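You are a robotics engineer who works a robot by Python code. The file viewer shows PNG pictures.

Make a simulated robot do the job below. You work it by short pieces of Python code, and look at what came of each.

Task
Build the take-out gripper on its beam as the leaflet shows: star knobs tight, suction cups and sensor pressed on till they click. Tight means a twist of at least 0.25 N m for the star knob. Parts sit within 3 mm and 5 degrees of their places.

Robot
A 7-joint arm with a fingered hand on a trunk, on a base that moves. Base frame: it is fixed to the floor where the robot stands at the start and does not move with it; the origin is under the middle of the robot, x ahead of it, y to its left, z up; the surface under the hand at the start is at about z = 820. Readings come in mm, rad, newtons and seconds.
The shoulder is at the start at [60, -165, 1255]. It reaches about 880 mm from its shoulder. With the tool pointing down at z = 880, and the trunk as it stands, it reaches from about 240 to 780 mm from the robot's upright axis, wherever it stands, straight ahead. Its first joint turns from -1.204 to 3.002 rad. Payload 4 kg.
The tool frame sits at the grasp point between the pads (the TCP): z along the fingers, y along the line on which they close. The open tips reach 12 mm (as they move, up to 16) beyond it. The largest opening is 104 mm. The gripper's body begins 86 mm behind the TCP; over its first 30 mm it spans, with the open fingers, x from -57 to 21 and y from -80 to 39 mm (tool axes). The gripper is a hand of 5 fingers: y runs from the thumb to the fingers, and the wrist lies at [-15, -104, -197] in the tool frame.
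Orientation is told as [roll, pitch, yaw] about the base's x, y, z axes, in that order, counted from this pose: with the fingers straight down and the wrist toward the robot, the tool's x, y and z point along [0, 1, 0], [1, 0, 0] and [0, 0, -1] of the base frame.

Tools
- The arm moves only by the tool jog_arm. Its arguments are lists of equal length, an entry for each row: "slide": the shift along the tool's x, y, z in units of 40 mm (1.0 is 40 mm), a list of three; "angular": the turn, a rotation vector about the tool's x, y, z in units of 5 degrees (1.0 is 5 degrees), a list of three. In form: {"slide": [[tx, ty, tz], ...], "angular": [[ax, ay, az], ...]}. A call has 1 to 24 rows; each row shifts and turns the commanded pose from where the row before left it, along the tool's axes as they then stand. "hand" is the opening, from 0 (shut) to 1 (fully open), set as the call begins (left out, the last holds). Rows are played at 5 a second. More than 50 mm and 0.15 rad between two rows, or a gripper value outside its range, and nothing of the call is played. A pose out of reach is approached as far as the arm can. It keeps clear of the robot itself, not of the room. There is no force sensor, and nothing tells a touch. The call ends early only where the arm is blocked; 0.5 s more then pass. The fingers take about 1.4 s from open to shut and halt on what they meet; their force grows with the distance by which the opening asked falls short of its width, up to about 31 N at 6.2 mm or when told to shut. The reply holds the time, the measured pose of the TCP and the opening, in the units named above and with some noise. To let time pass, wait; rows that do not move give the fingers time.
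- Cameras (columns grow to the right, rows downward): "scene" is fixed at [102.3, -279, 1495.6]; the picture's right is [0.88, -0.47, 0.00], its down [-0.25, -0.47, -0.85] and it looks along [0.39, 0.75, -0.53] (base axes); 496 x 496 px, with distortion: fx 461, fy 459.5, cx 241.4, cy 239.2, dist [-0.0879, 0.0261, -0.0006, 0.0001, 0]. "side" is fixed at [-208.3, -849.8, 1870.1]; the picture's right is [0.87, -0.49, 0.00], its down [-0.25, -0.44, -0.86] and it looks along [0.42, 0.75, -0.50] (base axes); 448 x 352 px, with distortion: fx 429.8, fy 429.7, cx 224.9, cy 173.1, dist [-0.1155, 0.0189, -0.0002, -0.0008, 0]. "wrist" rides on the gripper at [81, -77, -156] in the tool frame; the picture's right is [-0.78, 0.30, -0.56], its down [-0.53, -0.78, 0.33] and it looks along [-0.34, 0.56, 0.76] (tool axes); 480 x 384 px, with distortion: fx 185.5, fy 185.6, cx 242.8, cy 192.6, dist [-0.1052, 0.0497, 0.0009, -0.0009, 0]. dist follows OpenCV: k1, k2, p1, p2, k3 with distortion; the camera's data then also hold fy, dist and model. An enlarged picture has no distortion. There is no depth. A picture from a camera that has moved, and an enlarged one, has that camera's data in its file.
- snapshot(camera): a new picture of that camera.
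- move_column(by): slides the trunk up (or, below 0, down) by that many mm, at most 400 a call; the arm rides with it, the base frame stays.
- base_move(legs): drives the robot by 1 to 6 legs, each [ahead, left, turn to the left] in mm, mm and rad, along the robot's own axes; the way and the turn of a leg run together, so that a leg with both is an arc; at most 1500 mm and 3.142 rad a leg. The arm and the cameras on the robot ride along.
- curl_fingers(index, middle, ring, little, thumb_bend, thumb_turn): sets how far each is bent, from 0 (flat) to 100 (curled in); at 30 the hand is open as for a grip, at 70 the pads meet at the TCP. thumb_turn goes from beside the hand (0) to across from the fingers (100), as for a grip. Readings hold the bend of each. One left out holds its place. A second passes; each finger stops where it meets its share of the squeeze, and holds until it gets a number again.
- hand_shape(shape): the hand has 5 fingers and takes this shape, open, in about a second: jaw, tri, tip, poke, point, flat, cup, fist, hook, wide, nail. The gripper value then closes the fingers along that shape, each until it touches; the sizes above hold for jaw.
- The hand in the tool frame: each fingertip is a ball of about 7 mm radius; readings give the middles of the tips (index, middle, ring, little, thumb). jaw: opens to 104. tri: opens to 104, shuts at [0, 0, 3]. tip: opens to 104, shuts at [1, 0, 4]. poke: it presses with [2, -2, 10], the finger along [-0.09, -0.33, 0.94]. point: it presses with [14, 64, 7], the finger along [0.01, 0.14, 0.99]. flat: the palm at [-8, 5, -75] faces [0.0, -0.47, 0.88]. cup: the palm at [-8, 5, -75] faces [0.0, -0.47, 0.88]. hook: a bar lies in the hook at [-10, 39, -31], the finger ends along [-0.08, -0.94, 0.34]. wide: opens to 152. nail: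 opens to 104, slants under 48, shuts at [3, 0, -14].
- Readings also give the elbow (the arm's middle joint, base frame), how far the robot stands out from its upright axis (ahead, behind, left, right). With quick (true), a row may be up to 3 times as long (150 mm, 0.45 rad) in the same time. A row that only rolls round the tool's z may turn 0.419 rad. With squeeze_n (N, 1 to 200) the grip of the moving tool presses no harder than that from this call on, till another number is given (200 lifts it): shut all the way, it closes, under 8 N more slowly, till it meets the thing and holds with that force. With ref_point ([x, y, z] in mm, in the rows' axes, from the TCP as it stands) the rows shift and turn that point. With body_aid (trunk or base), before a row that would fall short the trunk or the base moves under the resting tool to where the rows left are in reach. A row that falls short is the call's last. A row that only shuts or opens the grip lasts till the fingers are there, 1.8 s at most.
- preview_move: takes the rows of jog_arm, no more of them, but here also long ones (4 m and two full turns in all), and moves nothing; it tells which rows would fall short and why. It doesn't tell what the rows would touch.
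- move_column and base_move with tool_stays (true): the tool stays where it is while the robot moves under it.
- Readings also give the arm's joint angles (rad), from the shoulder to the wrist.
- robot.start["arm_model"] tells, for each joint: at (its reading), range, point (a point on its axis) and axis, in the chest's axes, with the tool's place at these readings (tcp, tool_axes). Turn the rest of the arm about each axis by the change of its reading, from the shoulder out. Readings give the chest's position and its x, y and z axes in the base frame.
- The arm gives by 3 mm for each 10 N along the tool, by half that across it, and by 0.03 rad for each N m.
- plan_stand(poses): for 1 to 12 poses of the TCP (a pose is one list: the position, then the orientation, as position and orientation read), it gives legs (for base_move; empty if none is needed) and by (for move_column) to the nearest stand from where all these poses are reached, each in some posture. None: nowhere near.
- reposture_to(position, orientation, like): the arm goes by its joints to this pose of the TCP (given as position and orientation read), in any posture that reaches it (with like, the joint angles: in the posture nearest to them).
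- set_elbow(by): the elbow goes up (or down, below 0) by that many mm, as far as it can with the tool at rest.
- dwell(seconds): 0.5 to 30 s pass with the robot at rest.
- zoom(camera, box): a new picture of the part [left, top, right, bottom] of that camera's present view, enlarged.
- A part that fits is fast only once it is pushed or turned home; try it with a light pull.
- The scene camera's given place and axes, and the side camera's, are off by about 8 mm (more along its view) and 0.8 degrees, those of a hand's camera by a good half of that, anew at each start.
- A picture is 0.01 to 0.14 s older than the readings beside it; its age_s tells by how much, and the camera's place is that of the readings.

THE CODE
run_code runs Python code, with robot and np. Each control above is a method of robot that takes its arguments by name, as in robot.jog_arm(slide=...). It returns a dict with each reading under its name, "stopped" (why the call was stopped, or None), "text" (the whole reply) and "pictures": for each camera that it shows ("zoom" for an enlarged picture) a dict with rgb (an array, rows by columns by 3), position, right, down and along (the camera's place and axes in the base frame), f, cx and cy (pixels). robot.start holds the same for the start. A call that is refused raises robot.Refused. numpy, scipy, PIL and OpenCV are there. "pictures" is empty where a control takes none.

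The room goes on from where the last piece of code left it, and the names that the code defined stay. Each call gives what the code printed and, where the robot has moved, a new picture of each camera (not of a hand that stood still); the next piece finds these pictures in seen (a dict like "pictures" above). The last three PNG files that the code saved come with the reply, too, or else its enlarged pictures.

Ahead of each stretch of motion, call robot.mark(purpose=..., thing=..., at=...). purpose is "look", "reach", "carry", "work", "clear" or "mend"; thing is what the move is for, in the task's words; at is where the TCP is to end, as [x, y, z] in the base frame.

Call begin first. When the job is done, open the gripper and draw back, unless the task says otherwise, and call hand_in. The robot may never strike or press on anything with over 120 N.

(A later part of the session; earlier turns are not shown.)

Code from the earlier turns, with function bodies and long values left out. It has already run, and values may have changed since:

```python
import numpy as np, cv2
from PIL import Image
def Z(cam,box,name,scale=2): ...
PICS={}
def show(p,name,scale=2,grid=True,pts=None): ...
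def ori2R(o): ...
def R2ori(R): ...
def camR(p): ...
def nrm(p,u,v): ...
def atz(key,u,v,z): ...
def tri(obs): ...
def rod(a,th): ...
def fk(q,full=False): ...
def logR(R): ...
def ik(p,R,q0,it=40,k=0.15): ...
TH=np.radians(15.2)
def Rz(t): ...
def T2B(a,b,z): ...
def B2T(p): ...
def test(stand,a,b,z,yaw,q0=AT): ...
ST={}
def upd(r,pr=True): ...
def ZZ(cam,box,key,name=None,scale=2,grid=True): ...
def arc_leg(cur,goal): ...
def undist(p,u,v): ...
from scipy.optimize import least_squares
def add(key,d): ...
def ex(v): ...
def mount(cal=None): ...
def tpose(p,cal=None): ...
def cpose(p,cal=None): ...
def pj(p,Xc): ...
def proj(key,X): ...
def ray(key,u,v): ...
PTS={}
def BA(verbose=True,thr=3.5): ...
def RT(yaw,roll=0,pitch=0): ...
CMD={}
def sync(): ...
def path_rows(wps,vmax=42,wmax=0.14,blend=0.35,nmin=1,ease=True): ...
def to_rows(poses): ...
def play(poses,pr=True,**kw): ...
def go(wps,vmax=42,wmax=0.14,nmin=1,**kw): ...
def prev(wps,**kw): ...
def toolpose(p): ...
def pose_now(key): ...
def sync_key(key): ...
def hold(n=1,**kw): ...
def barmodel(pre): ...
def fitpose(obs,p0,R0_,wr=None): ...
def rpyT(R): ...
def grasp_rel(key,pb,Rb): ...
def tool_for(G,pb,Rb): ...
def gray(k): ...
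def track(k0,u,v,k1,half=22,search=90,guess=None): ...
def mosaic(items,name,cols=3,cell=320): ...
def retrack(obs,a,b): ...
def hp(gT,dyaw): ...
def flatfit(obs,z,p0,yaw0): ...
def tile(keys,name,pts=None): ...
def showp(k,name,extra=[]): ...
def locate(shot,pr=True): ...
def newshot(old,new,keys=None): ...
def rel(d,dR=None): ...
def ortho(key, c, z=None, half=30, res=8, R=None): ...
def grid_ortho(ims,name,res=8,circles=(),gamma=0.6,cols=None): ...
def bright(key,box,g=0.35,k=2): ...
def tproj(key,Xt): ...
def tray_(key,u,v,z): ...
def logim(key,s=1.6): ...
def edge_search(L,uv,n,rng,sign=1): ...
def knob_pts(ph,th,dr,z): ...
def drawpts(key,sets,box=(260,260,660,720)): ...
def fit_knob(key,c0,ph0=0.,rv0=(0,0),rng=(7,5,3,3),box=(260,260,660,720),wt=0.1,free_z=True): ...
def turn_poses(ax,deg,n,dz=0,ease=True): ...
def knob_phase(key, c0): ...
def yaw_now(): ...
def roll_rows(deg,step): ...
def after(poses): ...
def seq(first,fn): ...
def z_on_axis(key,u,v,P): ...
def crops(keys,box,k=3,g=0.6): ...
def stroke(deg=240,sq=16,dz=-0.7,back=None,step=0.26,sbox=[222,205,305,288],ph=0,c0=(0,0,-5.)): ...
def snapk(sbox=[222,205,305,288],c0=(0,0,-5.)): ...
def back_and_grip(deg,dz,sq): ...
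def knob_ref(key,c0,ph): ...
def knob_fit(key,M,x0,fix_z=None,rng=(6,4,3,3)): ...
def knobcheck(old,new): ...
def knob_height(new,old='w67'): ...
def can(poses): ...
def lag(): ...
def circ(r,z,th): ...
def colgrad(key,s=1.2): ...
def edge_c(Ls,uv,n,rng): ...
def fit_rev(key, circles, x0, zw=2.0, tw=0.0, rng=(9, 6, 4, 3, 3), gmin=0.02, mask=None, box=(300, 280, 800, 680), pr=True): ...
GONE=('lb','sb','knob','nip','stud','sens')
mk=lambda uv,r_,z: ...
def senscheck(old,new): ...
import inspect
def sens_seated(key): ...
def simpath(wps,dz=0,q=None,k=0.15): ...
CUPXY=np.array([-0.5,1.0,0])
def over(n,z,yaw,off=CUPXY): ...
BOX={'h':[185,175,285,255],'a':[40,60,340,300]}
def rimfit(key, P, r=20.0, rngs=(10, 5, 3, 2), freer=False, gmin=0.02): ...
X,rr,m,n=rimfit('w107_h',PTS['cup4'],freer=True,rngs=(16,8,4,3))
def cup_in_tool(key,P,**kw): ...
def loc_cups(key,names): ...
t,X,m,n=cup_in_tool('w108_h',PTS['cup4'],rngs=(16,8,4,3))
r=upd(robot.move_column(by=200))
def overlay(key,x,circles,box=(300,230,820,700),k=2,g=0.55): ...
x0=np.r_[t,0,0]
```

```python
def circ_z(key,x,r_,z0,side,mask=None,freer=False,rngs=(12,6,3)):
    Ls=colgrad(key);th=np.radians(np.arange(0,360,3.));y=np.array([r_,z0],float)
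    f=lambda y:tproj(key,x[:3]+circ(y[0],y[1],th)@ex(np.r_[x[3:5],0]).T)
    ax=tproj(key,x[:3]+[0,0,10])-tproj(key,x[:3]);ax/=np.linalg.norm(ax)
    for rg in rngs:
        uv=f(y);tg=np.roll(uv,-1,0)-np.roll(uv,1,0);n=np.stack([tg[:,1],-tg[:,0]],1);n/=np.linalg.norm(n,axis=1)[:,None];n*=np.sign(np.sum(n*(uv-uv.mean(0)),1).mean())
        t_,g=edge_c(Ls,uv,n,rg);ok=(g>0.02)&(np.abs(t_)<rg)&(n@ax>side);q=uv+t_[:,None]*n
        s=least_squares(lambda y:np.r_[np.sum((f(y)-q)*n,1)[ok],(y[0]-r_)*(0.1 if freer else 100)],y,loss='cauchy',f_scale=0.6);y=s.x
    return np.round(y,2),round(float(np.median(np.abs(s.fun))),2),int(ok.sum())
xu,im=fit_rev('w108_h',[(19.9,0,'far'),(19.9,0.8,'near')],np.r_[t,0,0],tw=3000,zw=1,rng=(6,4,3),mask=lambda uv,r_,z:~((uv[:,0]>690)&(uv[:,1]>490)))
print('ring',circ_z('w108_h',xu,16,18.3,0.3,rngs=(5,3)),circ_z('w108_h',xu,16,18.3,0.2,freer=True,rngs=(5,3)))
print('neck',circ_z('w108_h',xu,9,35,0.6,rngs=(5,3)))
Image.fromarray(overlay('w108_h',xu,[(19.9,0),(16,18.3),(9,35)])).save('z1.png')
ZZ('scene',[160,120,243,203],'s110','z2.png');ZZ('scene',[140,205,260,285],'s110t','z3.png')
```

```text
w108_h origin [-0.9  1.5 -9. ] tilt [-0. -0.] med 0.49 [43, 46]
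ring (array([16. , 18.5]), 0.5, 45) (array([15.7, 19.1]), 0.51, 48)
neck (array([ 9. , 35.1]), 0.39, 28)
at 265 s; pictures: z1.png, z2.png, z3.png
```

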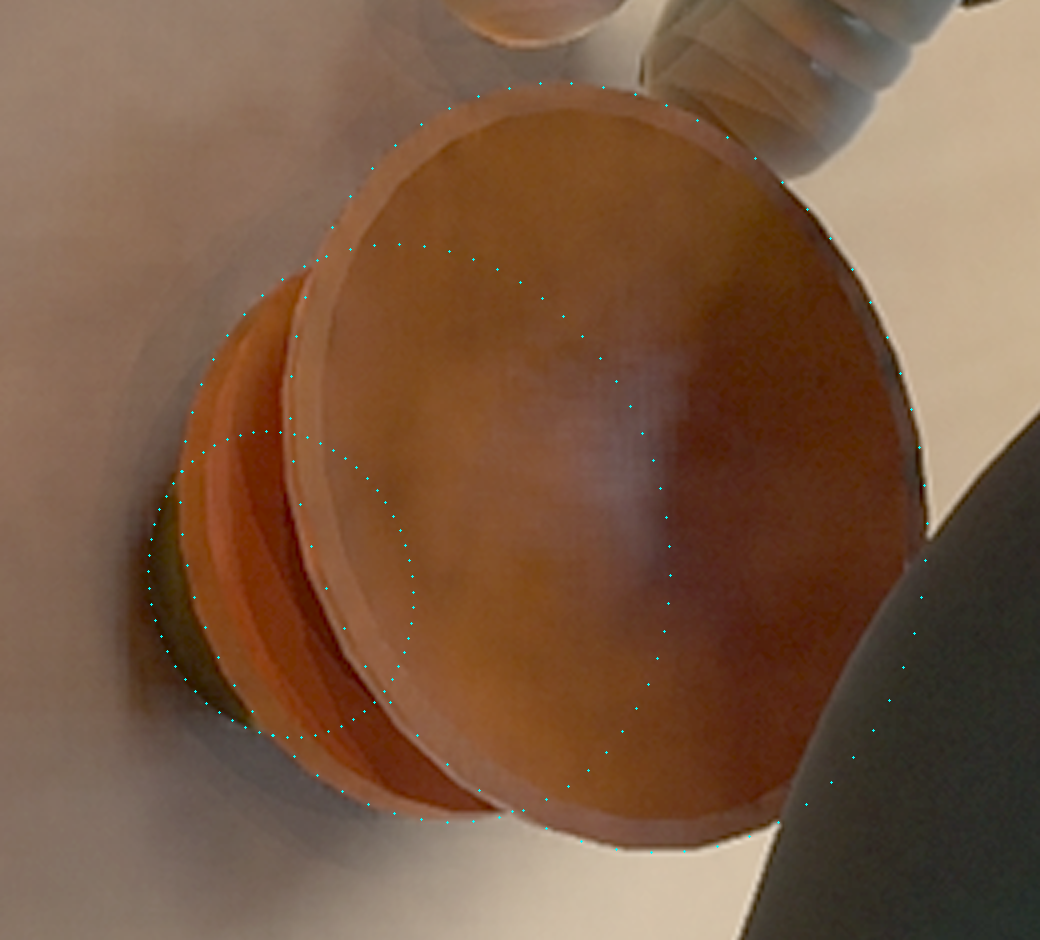

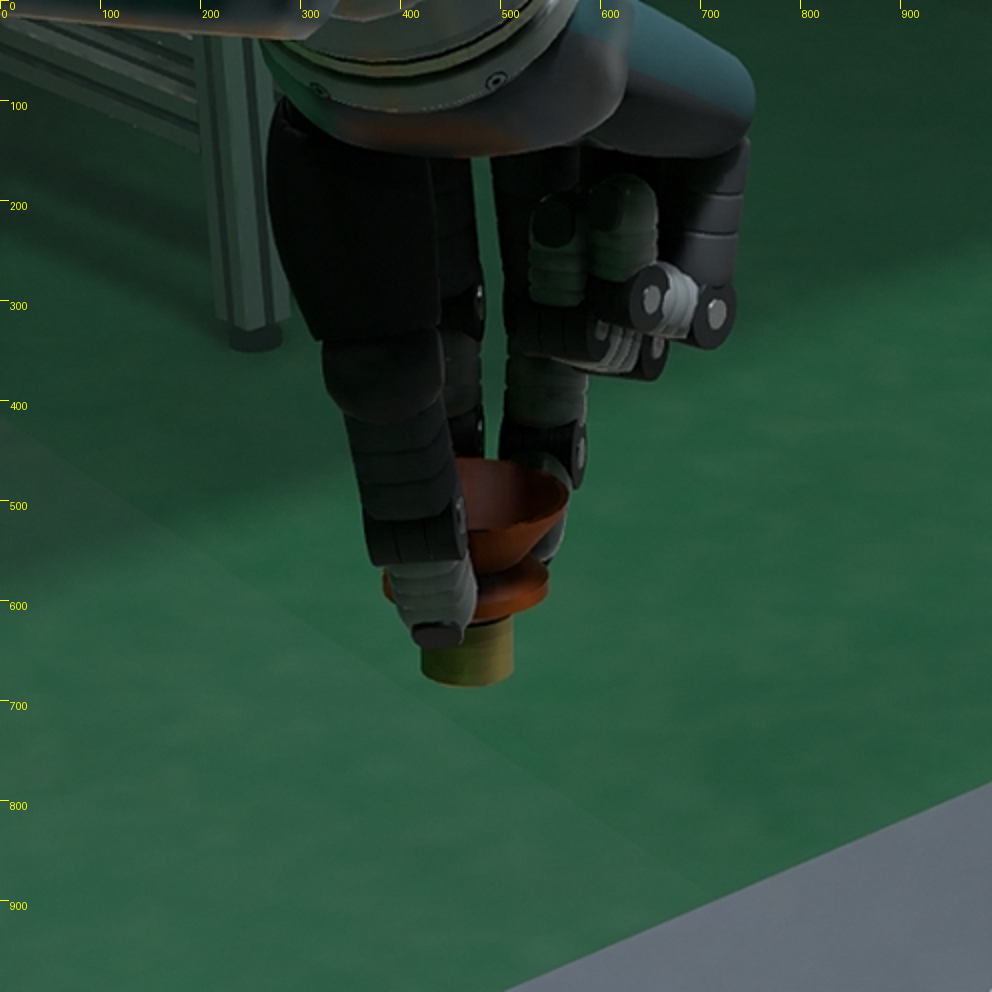

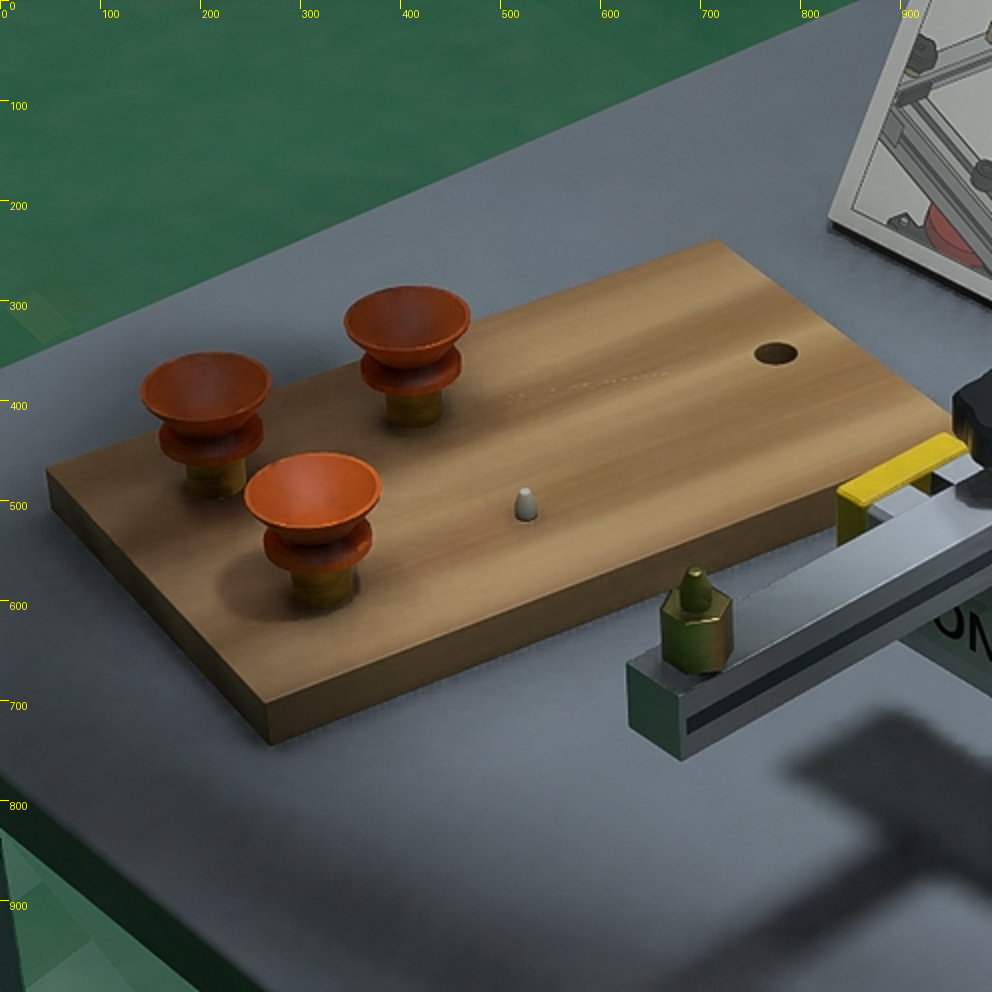

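```python
CUP=[(19.9,0,'far'),(19.9,0.8,'near'),(16,18.5,'near'),(9,35.1,'near')]
def cmask(uv,r_,z):
    u,v=uv.T
    if z<5: return (v<595)&~((u>735)&(v>470))&~((u>555)&(u<645)&(v<300))
    if z<25: return (u<440)&(v<590)&(v>380)
    return (u<412)&(v>490)&(v<600)
CF={}
def cupfit(key,x0,zw=0.7,rng=(16,10,6,4,3,3)):
    x,im=fit_rev(key,CUP,np.array(x0,float),mask=cmask,zw=zw,rng=rng,box=(300,230,820,700));CF[key]=x
    P,R=tpose(PICS[key]);A=lambda z:B2T(P+R@(x[:3]+ex(np.r_[x[3:5],0])@[0,0,z]));At=lambda z:x[:3]+ex(np.r_[x[3:5],0])@[0,0,z]
    d=(A(0)-A(35.1))/35.1
    print('   TCP',*pose_now(key),'rim',A(0),'foot',A(35.1),'lean deg',np.degrees(d[:2]),'foot in tool',At(35.1));return x,im,A
x,im,A=cupfit('w110_h',[0,0.5,-8.5,0,0.03]);Image.fromarray(im).save('z1.png')
x2,im2,A2=cupfit('w109_h',[0,0.8,-8.5,0,0.0],rng=(8,5,3,3))
P,R=tpose(PICS['w110_h']);im=cv2.resize((255*(gray('s110')[430:730,330:630]/255.)**0.6).astype(np.uint8),None,fx=3,fy=3,interpolation=cv2.INTER_CUBIC)
for r_,z,_ in CUP:
    for u,v in proj('s110',P+(x[:3]+circ(r_,z,np.radians(np.arange(0,360,6.)))@ex(np.r_[x[3:5],0]).T)@R.T): cv2.circle(im,(int((u-330+.5)*3),int((v-430+.5)*3)),1,(0,255,255),-1)
Image.fromarray(im).save('z2.png')
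```

```text
w110_h origin [-1.3  1.  -8.1] tilt [2.6 1.6] med 0.46 [25, 33, 31, 30]
   TCP [ 623.9  488.5 1060.6] [-0.1 -0.  36.9] rim [ 625.4  488.1 1068.8] foot [ 623.5  487.9 1033.7] lean deg [3.  0.3] foot in tool [-0.3 -0.6 26.9]
w109_h origin [-0.7  0.9 -8.7] tilt [ 1.2 -0.3] med 0.48 [26, 33, 30, 15]
   TCP [622.9 488.  862.3] [-0.1 -0.1 36.9] rim [624. 488. 871.] foot [623.6 487.4 835.9] lean deg [0.7 1. ] foot in tool [-0.9  0.1 26.4]
at 265 s; pictures: z1.png, z2.png
```

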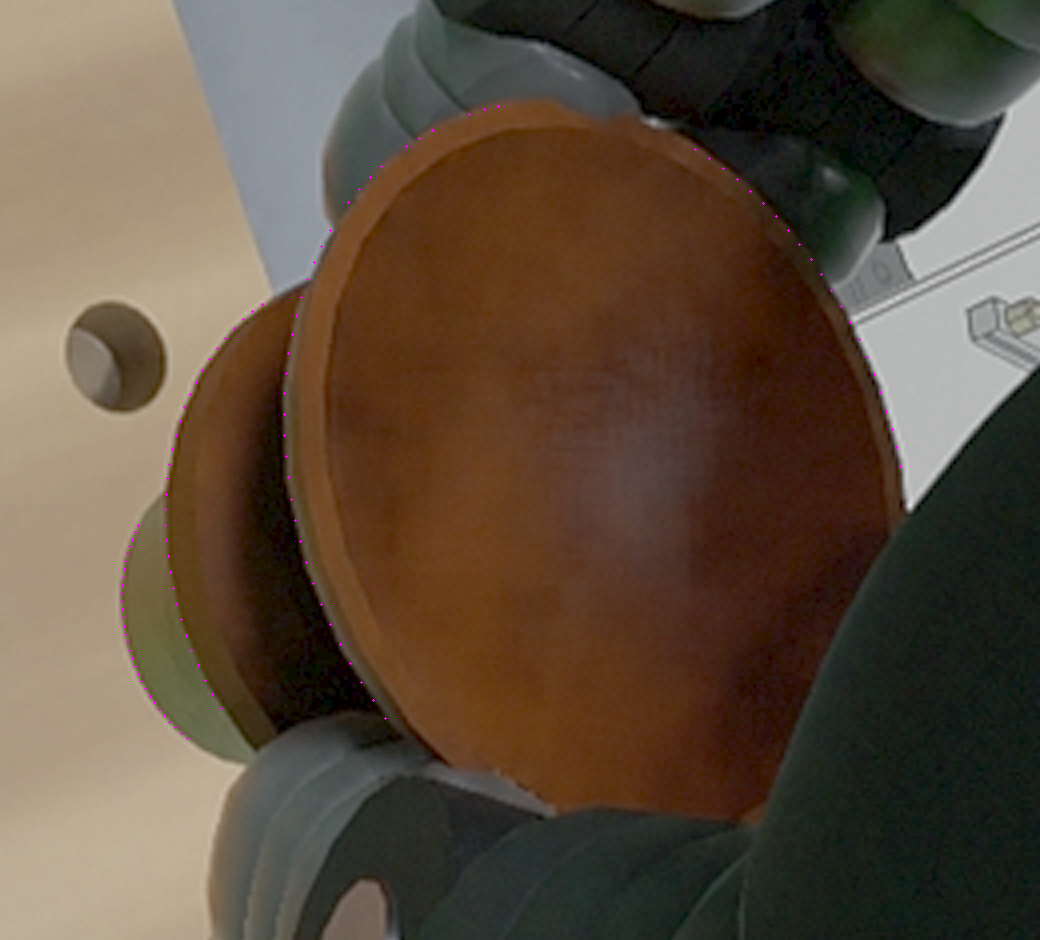

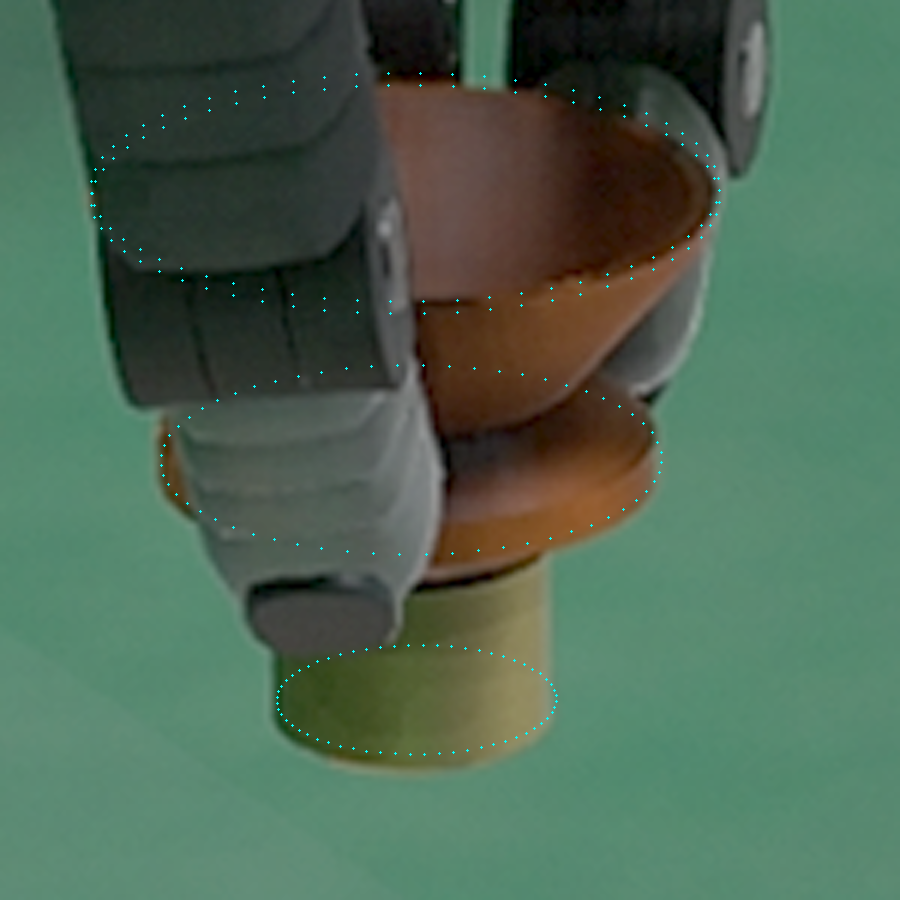

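```python
def cup_pose(n,x,yaw,gap):
    Rc=ex(np.r_[x[3:5],0]);R=RT(yaw)@Rc.T;foot=x[:3]+Rc@[0,0,36.0]
    return PTS[n]+[0,0,gap]-R@foot,R
sync_key('w110_h')
H=cup_pose('nS_far',CF['w110_h'],-10,20)
wps=[(H[0]+Rz(TH)@[-8,45,24],H[1],46),H+(22,)]
rows=path_rows(wps);print(len(rows),can(rows))
r=play(rows);print(B2T(np.array(r['elbow'])),r['fingertips'])
BOX={'h':[185,175,285,255],'a':[60,70,340,294]}
ZZ('wrist',BOX['h'],'w111_h');ZZ('wrist',BOX['a'],'w111_a')
x,im,A=cupfit('w111_h',CF['w110_h'],rng=(9,6,4,3,3))
showp('w111_a','z1.png');showp('w111_h','z2.png')
def sz(n,key,png=None,dz=15):
    p=robot.start['pictures']['scene'] if 'pictures' in robot.start else None
    u,v=proj('s107',PTS[n]+[0,0,dz]);P0=PICS['s107'];k=461/(2*P0['f'])
    d=ray('s107',u,v)[1];o,R=cpose(dict(P0,**{q:p[q] for q in('right','down','along')}));c=d@R;c=c[:2]/c[2];c=c*(1-0.0879*(c@c))*461+[241.4,239.2]
    return ZZ('scene',[c[0]-41,c[1]-41,c[0]+42,c[1]+42],key,png)
sz('nS_far','s111');showp('s111','z3.png',[T2B(*A(36))])
```

```text
13 True
t=267.8 stop=None T=[713.8, 27.6, 1012.4] rpy=[-1.66, -2.75, -9.7] w=24.9 q=[0.96, 1.682, -1.6, 1.983, 0.457, -0.77, 1.564] chestz=1382.0
   rows 13 err [ 0.2 -2.4  2. ] [-0.1 -0.1  0.3]
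[ 403.2 -128.  1388.4] [[8.0, 17.6, 4.1], [-9.0, 18.5, 3.8], [-25.5, -4.2, -64.3], [-36.9, -5.9, -71.0], [0.2, -19.8, 2.0]]
w111_h origin [-1.1  1.1 -8.1] tilt [3.1 2. ] med 0.48 [25, 35, 32, 30]
   TCP [ 714.1   28.3 1012.1] [-1.7 -2.7 -9.7] rim [ 714.6   27.3 1020.3] foot [714.5  27.5 985.2] lean deg [ 0.3 -0.4] foot in tool [ 0.1 -0.7 26.9]
at 268 s; pictures: scene, wrist, side, z1.png, z2.png, z3.png
```

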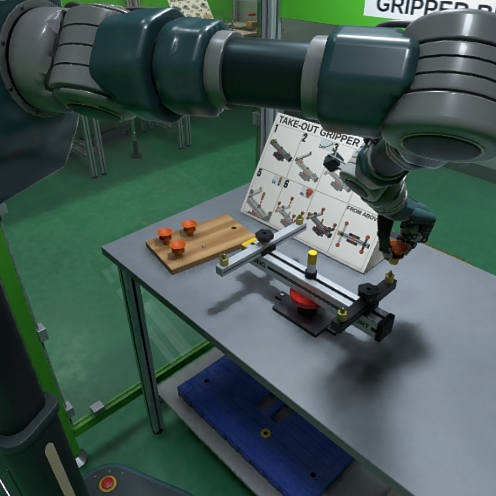

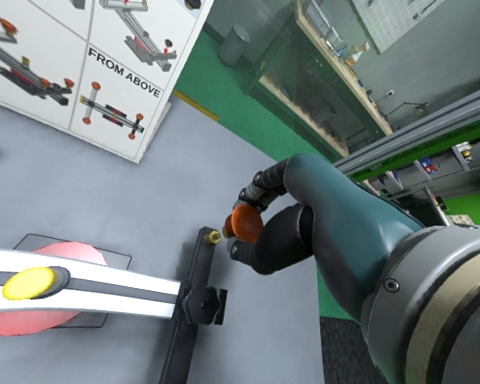

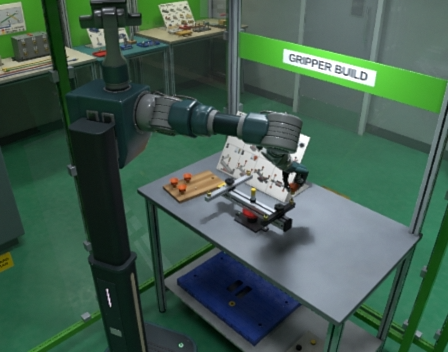

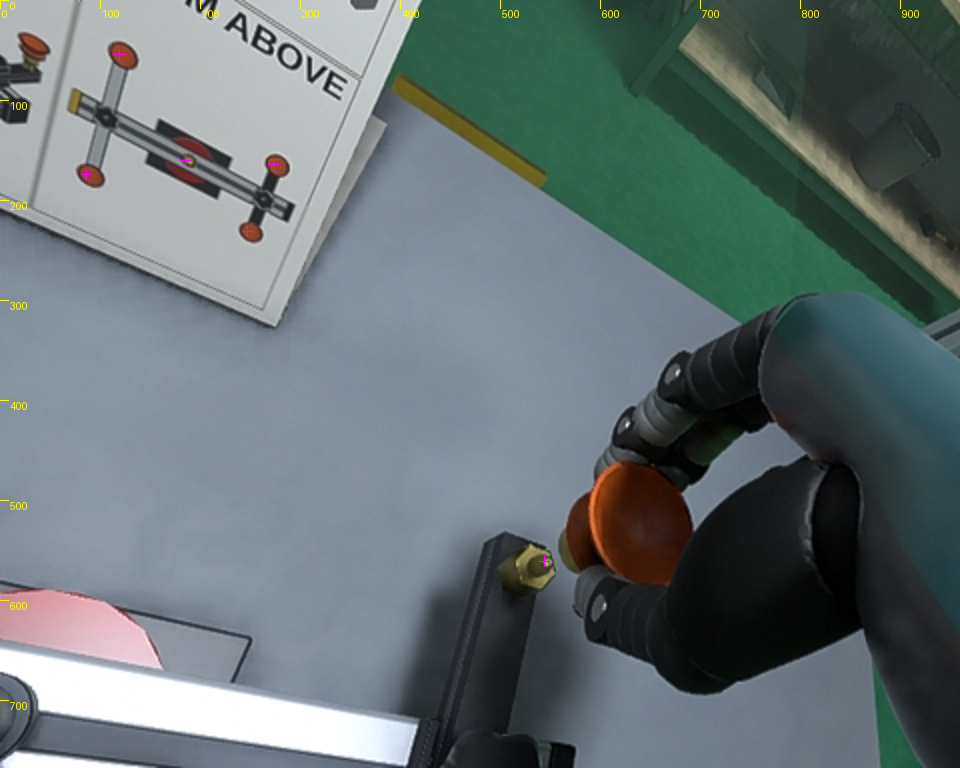

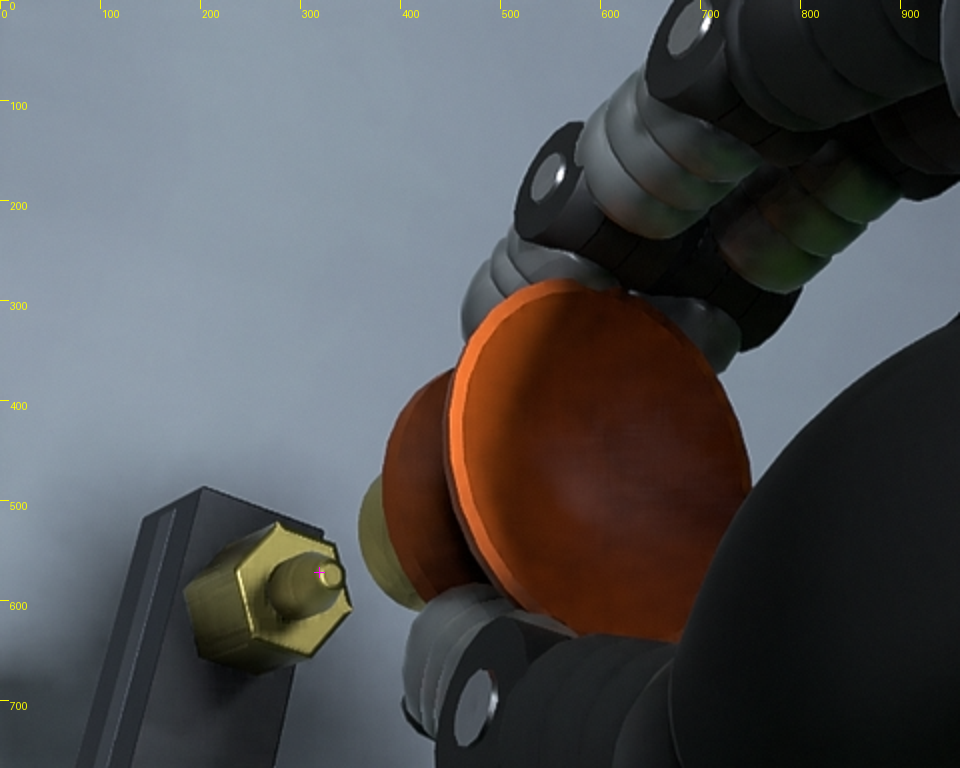

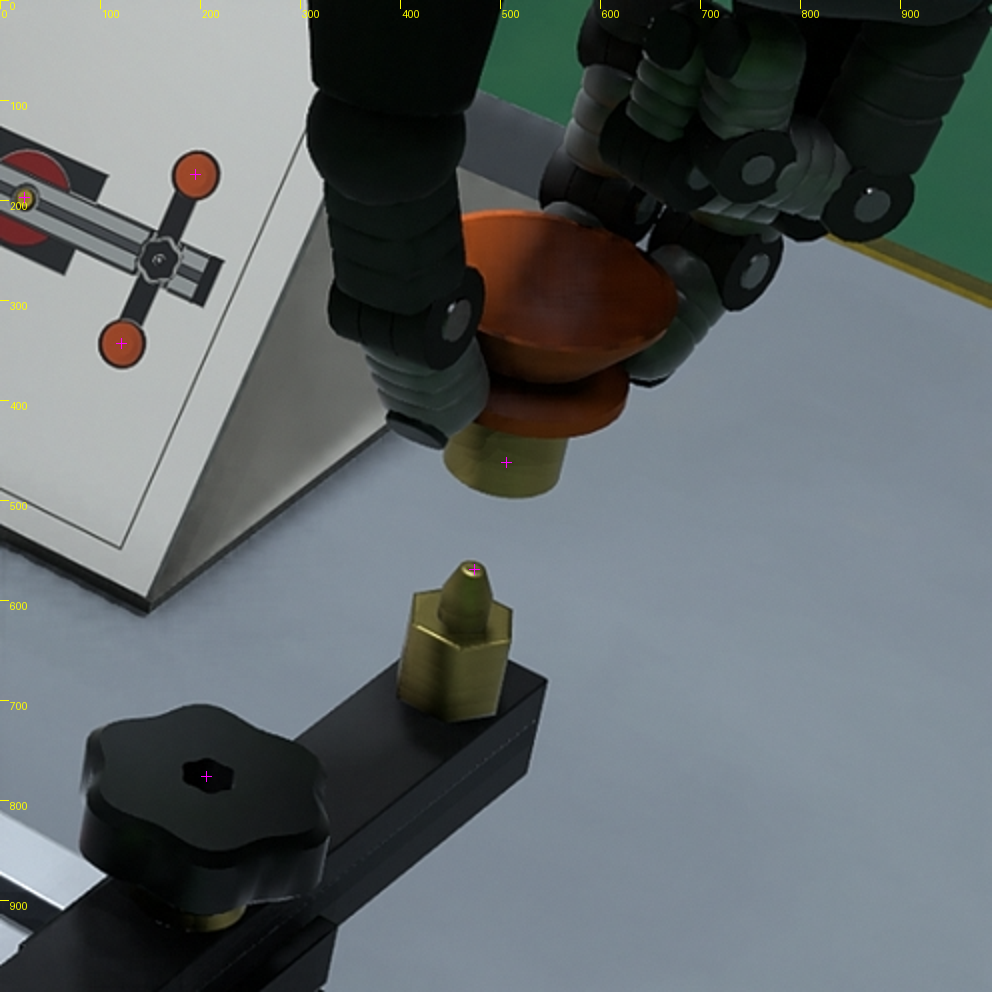

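```python
def dot(key,u,v,half=20):
    G=gray(key).astype(float);u0,v0=int(u)-half,int(v)-half
    if u0<0 or v0<0 or u0+2*half>=G.shape[1] or v0+2*half>=G.shape[0]: return None
    W=G[v0:v0+2*half+1,u0:u0+2*half+1];m=((W[...,0]-W[...,2])/(W.sum(2)+30)>0.15).astype(np.uint8)
    n,L,S,C=cv2.connectedComponentsWithStats(m)
    if n<2: return None
    j=1+np.argmin(np.linalg.norm(C[1:]-half,axis=1)-0.02*S[1:,4])
    if S[j,4]<25 or S[j,0]==0 or S[j,1]==0 or S[j,0]+S[j,2]>2*half or S[j,1]+S[j,3]>2*half: return None
    return (u0+C[j][0],v0+C[j][1])
print({k:np.round(proj('w111_a',PTS[k])) for k in ['lf1','lf2','lf3','lf4','lf5']})
def loc_dots(key,names=('lf1','lf2','lf3','lf4','lf5')):
    for k in names:
        if k==YEL: continue
        u,v=proj(key,PTS[k]);d=dot(key,u,v,22)
        if d and np.hypot(d[0]-u,d[1]-v)<9: add(key,{k:d})
YEL=min(['lf1','lf2','lf3','lf4','lf5'],key=lambda k:np.linalg.norm(proj('w111_a',PTS[k])-[186,160]))
GONE=tuple(GONE)+('cup4',)
loc_dots('w111_a');add('w111_h',{'nS_far':(330,573)});add('s111',{'nS_far':(473,569)})
PTS['nS_far']=atz('s111',473,569,962.7);print(B2T(PTS['nS_far']))
locate(ST['n']);x,im,A=cupfit('w111_h',CF['w111_h'],rng=(4,3))
print('tip by wrist',B2T(atz('w111_h',330,573,962.7)),'foot',A(36),'foot by scene',B2T(atz('s111',503,459,A(36)[2])))
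# hex top height
for (u,v) in [(414,628),(448,643),(497,638)]: print(B2T(atz('s111',u,v,952.5))-B2T(PTS['nS_far']))
```

```text
{'lf1': array([119.,  55.]), 'lf2': array([ 87., 175.]), 'lf3': array([274., 165.]), 'lf4': array([248., 232.]), 'lf5': array([186., 160.])}
[713.8  29.1 962.7]
shot 122 [-0.6  1.1 -0.6  0.3  0.1 -0.1] res {'lf1': [0.2, -0.1], 'lf2': [-0.1, 0.0], 'lf3': [-0.0, -0.5], 'lf4': [0.1, 0.4], 'nS_far': [-0.7, 0.1]}
w111_h origin [-1.1  1.1 -8.1] tilt [3.1 2. ] med 0.46 [25, 35, 32, 30]
   TCP [ 713.7   29.5 1011.5] [-1.6 -2.7 -9.7] rim [ 714.3   28.5 1019.7] foot [714.2  28.7 984.6] lean deg [ 0.3 -0.4] foot in tool [ 0.1 -0.7 26.9]
tip by wrist [713.9  29.  962.7] foot [714.2  28.7 983.7] foot by scene [715.8  28.9 983.7]
[ -7.7   4.1 -10.2]
[ -7.2  -1.8 -10.2]
[ -0.3  -6.5 -10.2]
at 268 s; pictures: none, as the robot has not moved
```

```python
r=go([rel([-0.5,0.3,-18])+(14,),rel([-0.5,0.3,-27.5])+(6,)])
def cupshot(old,new,n,x0=None,png=True):
    ZZ('wrist',BOX['h'],f'w{new}_h');ZZ('wrist',BOX['a'],f'w{new}_a');loc_dots(f'w{new}_a');locate(ST['n'])
    x,im,A=cupfit(f'w{new}_h',CF[f'w{old}_h'] if x0 is None else x0,rng=(12,8,5,3,3));print('   foot36',A(36),'nipple',B2T(PTS[n]),'CMD',B2T(CMD['p']),ST['r']['fingertips'][:2],ST['r']['fingertips'][4])
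    sz(n,f's{new}')
    u,v=[int(c) for c in proj(f's{new}',PTS[n]+[0,0,8])];u=min(max(u,200),790);v=min(max(v,230),760)
    S=cv2.resize((255*(gray(f's{new}')[v-230:v+230,u-200:u+200]/255.)**0.6).astype(np.uint8),None,fx=2,fy=2,interpolation=cv2.INTER_CUBIC)
    Image.fromarray(np.hstack([S,cv2.resize(im,(1018,920))])).save('z1.png');return A
A=cupshot(111,112,'nS_far')
```

```text
t=268.8 stop=None T=[714.5, 30.0, 984.7] rpy=[-1.66, -2.75, -9.7] w=24.5 q=[0.927, 1.632, -1.639, 1.937, 0.367, -0.747, 1.658] chestz=1382.0
   rows 4 err [ 1.4 -0.3  1.8] [-0.1 -0.1  0.3]
shot 123 [-0.6  0.1 -0.3 -0.3  0.5  0.6] res {'lf2': [-0.5, 0.3], 'lf3': [-0.2, -0.1], 'lf4': [-0.2, 0.8]}
w112_h origin [-0.8  0.8 -8.2] tilt [2.5 1.7] med 0.52 [27, 34, 31, 26]
   TCP [713.1  30.6 983.9] [-1.7 -2.7 -9.7] rim [713.4  30.  992.1] foot [713.5  30.  957. ] lean deg [-0.2  0.1] foot in tool [ 0.3 -0.8 26.9]
   foot36 [713.5  30.  956.1] nipple [713.8  29.1 962.7] CMD [713.1  30.3 982.9] [[8.0, 17.6, 4.1], [-9.6, 16.7, 4.4]] [0.4, -20.6, 3.0]
at 269 s; pictures: scene, wrist, side, z1.png
```

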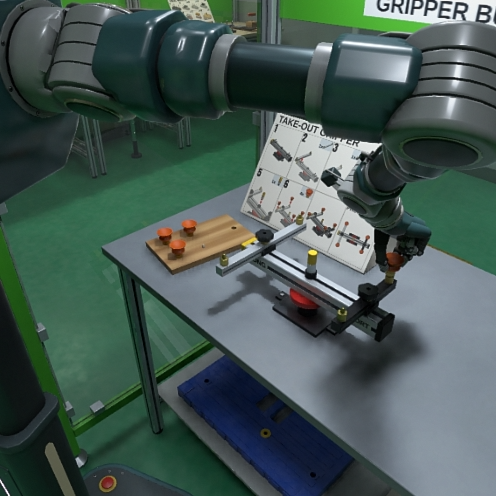

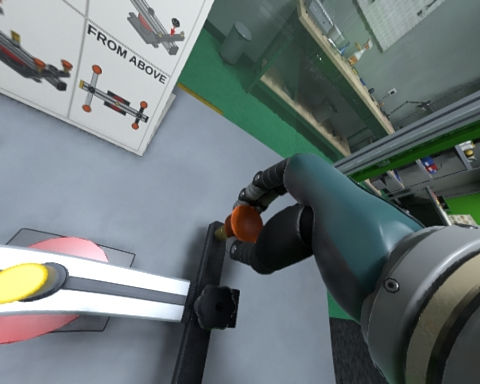

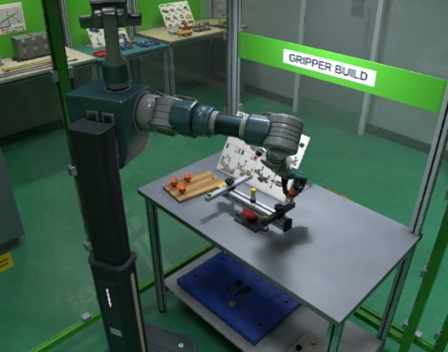

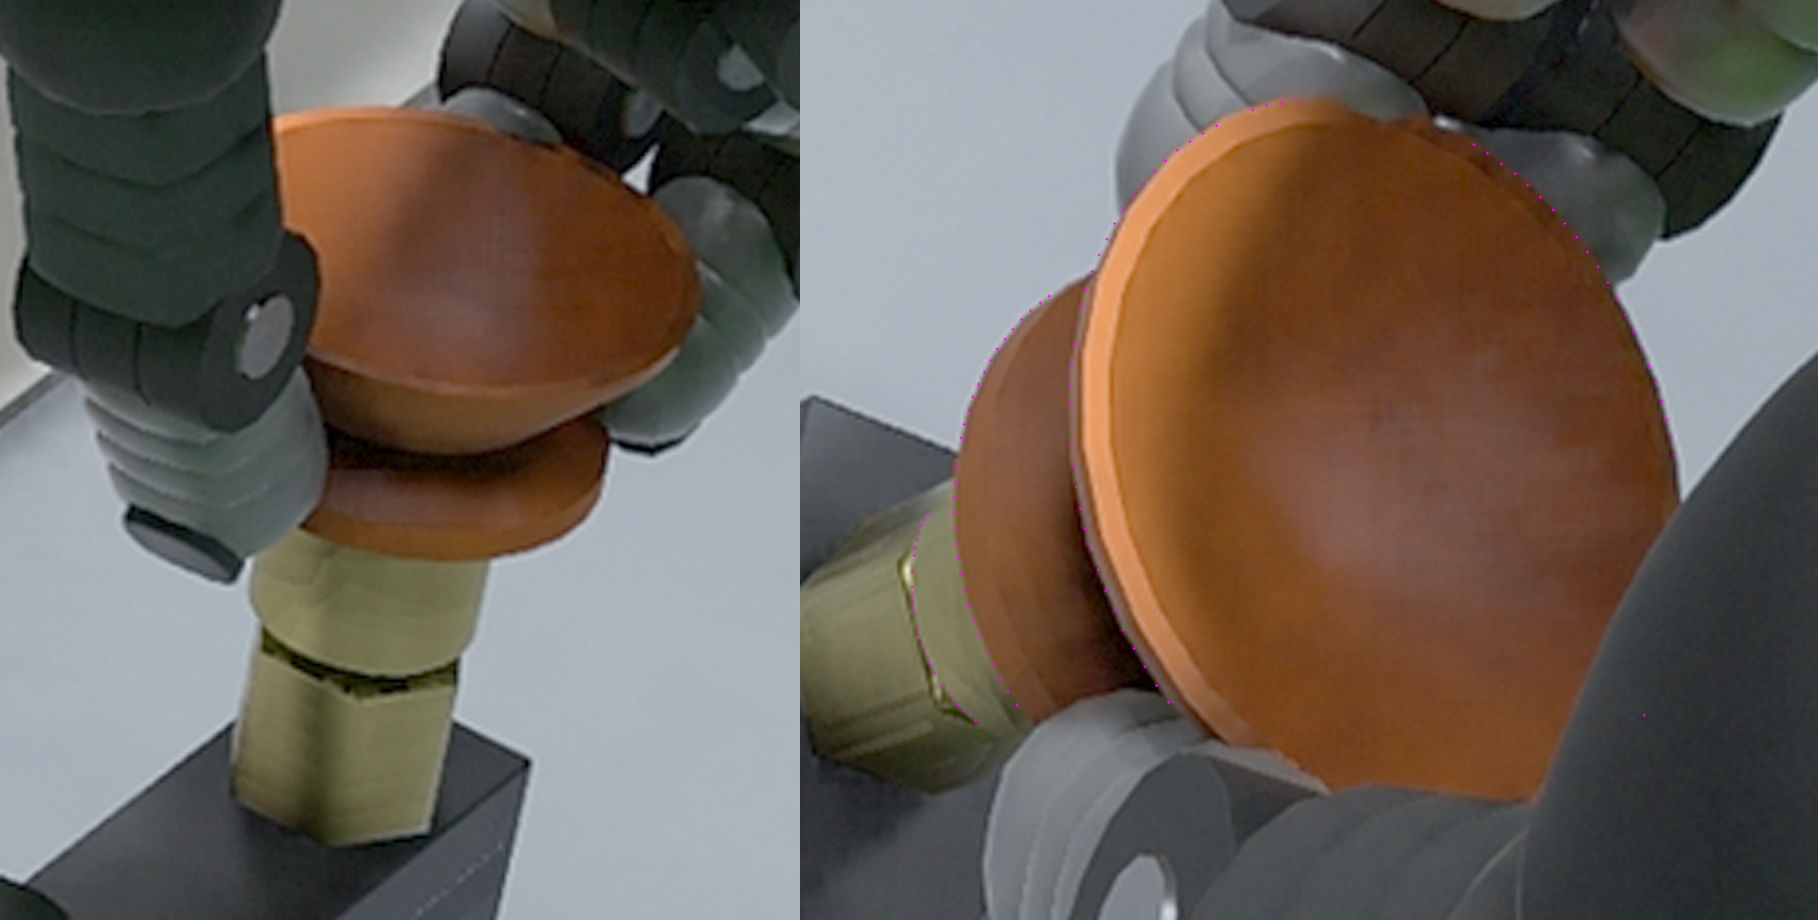

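```python
robot.mark(purpose='work',thing='suction cup',at=(CMD['p']+[0,0,-2]).tolist())
r=go([rel([0,-0.4,-9.0])+(3.5,)])
A=cupshot(112,113,'nS_far')
```

```text
t=269.9 stop=None T=[713.9, 28.0, 982.1] rpy=[-1.66, -3.04, -9.7] w=26.3 q=[0.92, 1.621, -1.644, 1.922, 0.344, -0.74, 1.681] chestz=1382.9
   rows 4 err [ 0.8 -1.9  8.2] [-0.1 -0.4  0.3]
shot 124 [-0.5  0.9 -0.   0.4  0.3  0.9] res {'lf2': [-0.2, -0.0], 'lf3': [-0.7, -0.4], 'lf4': [-0.6, 0.2]}
w113_h origin [-0.8  0.3 -9.6] tilt [2.8 1.5] med 0.5 [25, 33, 31, 25]
   TCP [713.4  29.4 980.8] [-1.6 -3.1 -9.7] rim [713.1  28.9 990.4] foot [713.3  28.9 955.3] lean deg [-0.3  0.1] foot in tool [ 0.1 -1.4 25.5]
   foot36 [713.3  28.9 954.4] nipple [713.8  29.1 962.7] CMD [713.1  29.9 973.9] [[7.4, 16.9, 3.7], [-9.0, 17.1, 2.6]] [0.2, -21.1, 2.6]
at 270 s; pictures: scene, wrist, side, z1.png
```

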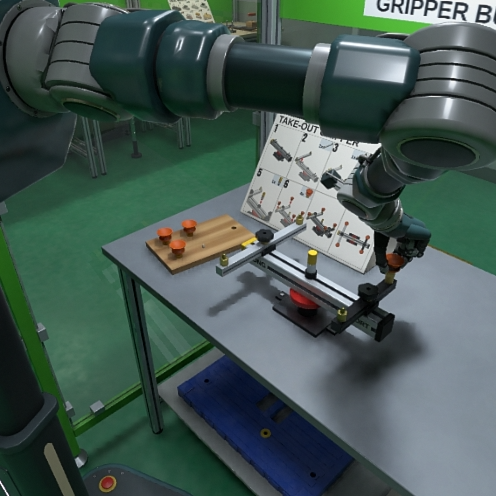

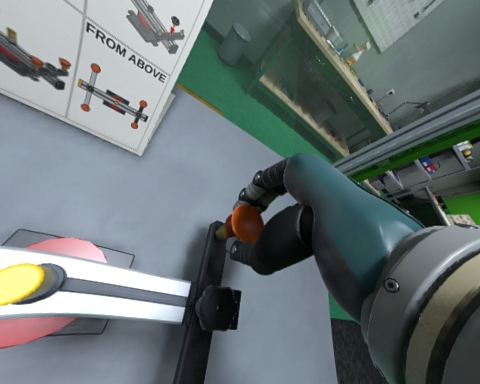

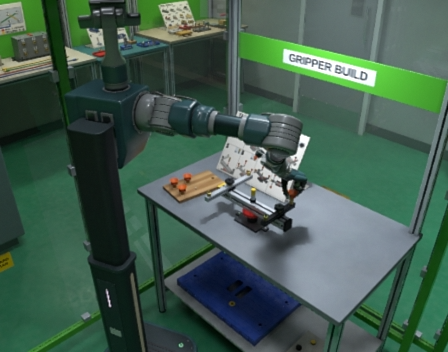

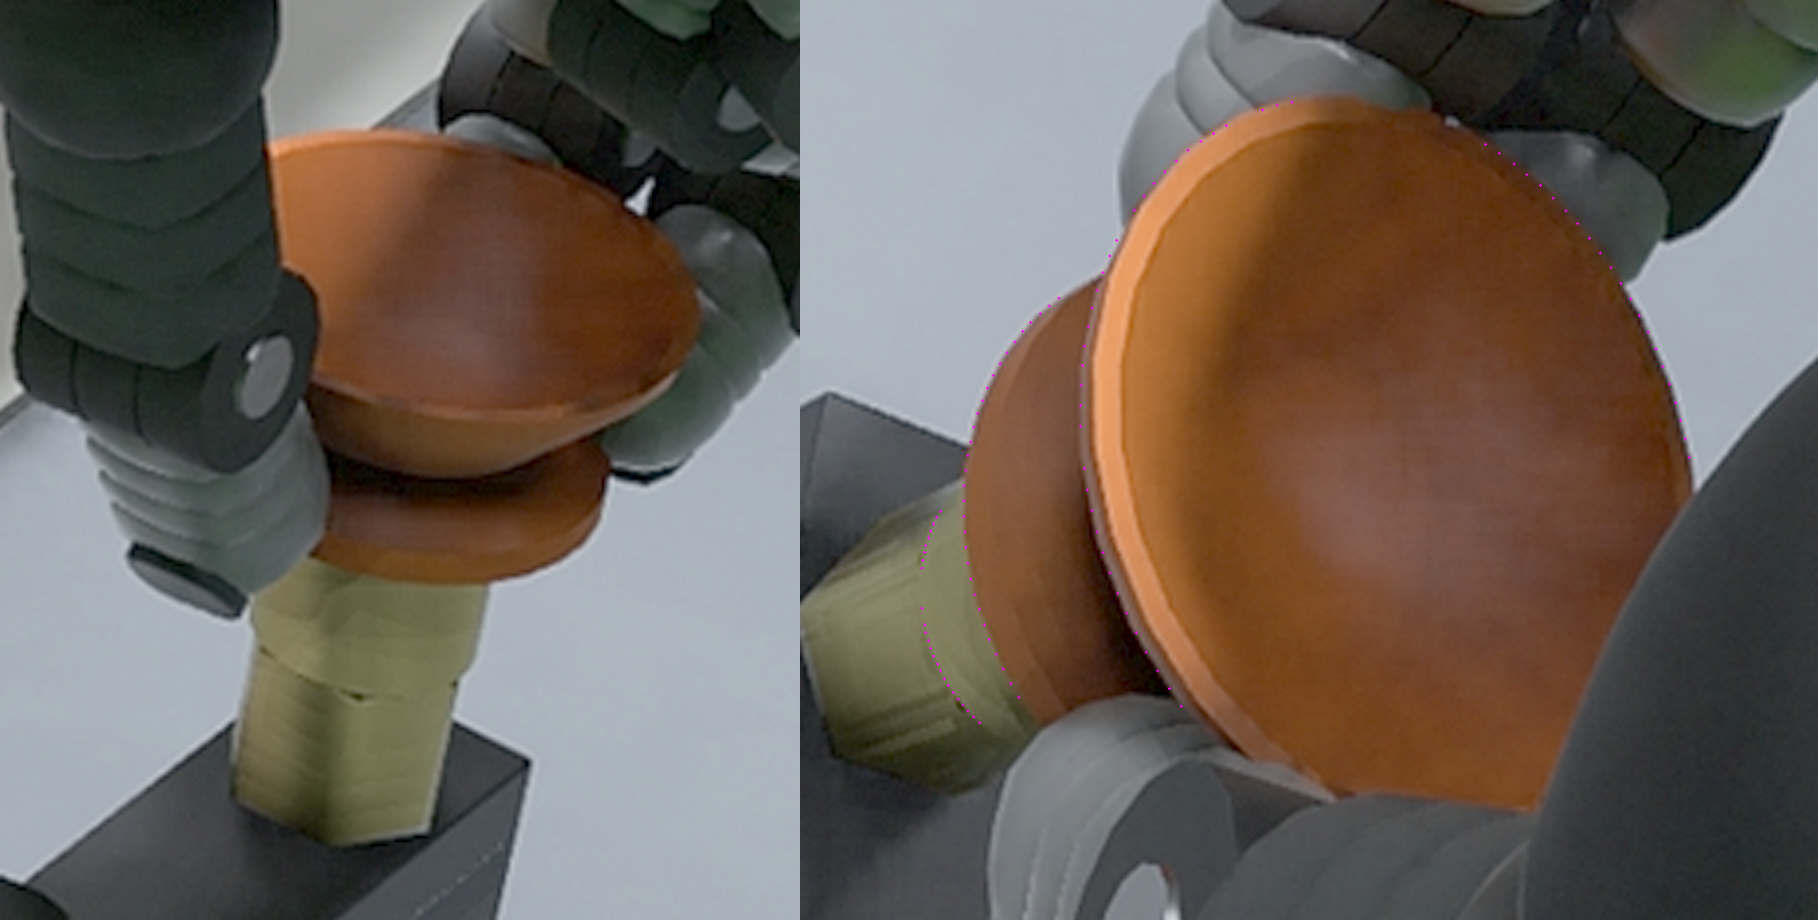

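```python
r=go([rel([0,0,8.8])+(4.5,)])
A=cupshot(113,114,'nS_far')
```

```text
t=271.0 stop=None T=[712.8, 29.1, 982.2] rpy=[-1.6, -2.69, -9.81] w=24.7 q=[0.92, 1.628, -1.637, 1.936, 0.358, -0.75, 1.667] chestz=1382.2
   rows 3 err [-0.3 -0.8 -0.5] [ 0.  -0.1  0.1]
shot 125 [-0.2  0.2 -0.   0.   0.1  0.4] res {'lf2': [-0.2, 0.2], 'lf3': [-0.2, -0.5], 'lf4': [-0.1, 0.5]}
w114_h origin [-0.7  0.7 -8.3] tilt [2.4 1.6] med 0.48 [26, 34, 31, 26]
   TCP [713.1  29.8 981.5] [-1.7 -2.7 -9.8] rim [713.3  29.4 989.9] foot [713.5  29.3 954.8] lean deg [-0.3  0.1] foot in tool [ 0.3 -0.8 26.7]
   foot36 [713.5  29.3 953.9] nipple [713.8  29.1 962.7] CMD [713.1  29.9 982.7] [[7.4, 16.9, 3.7], [-8.7, 17.1, 3.5]] [0.9, -19.6, 2.6]
at 271 s; pictures: scene, wrist, side, z1.png
```

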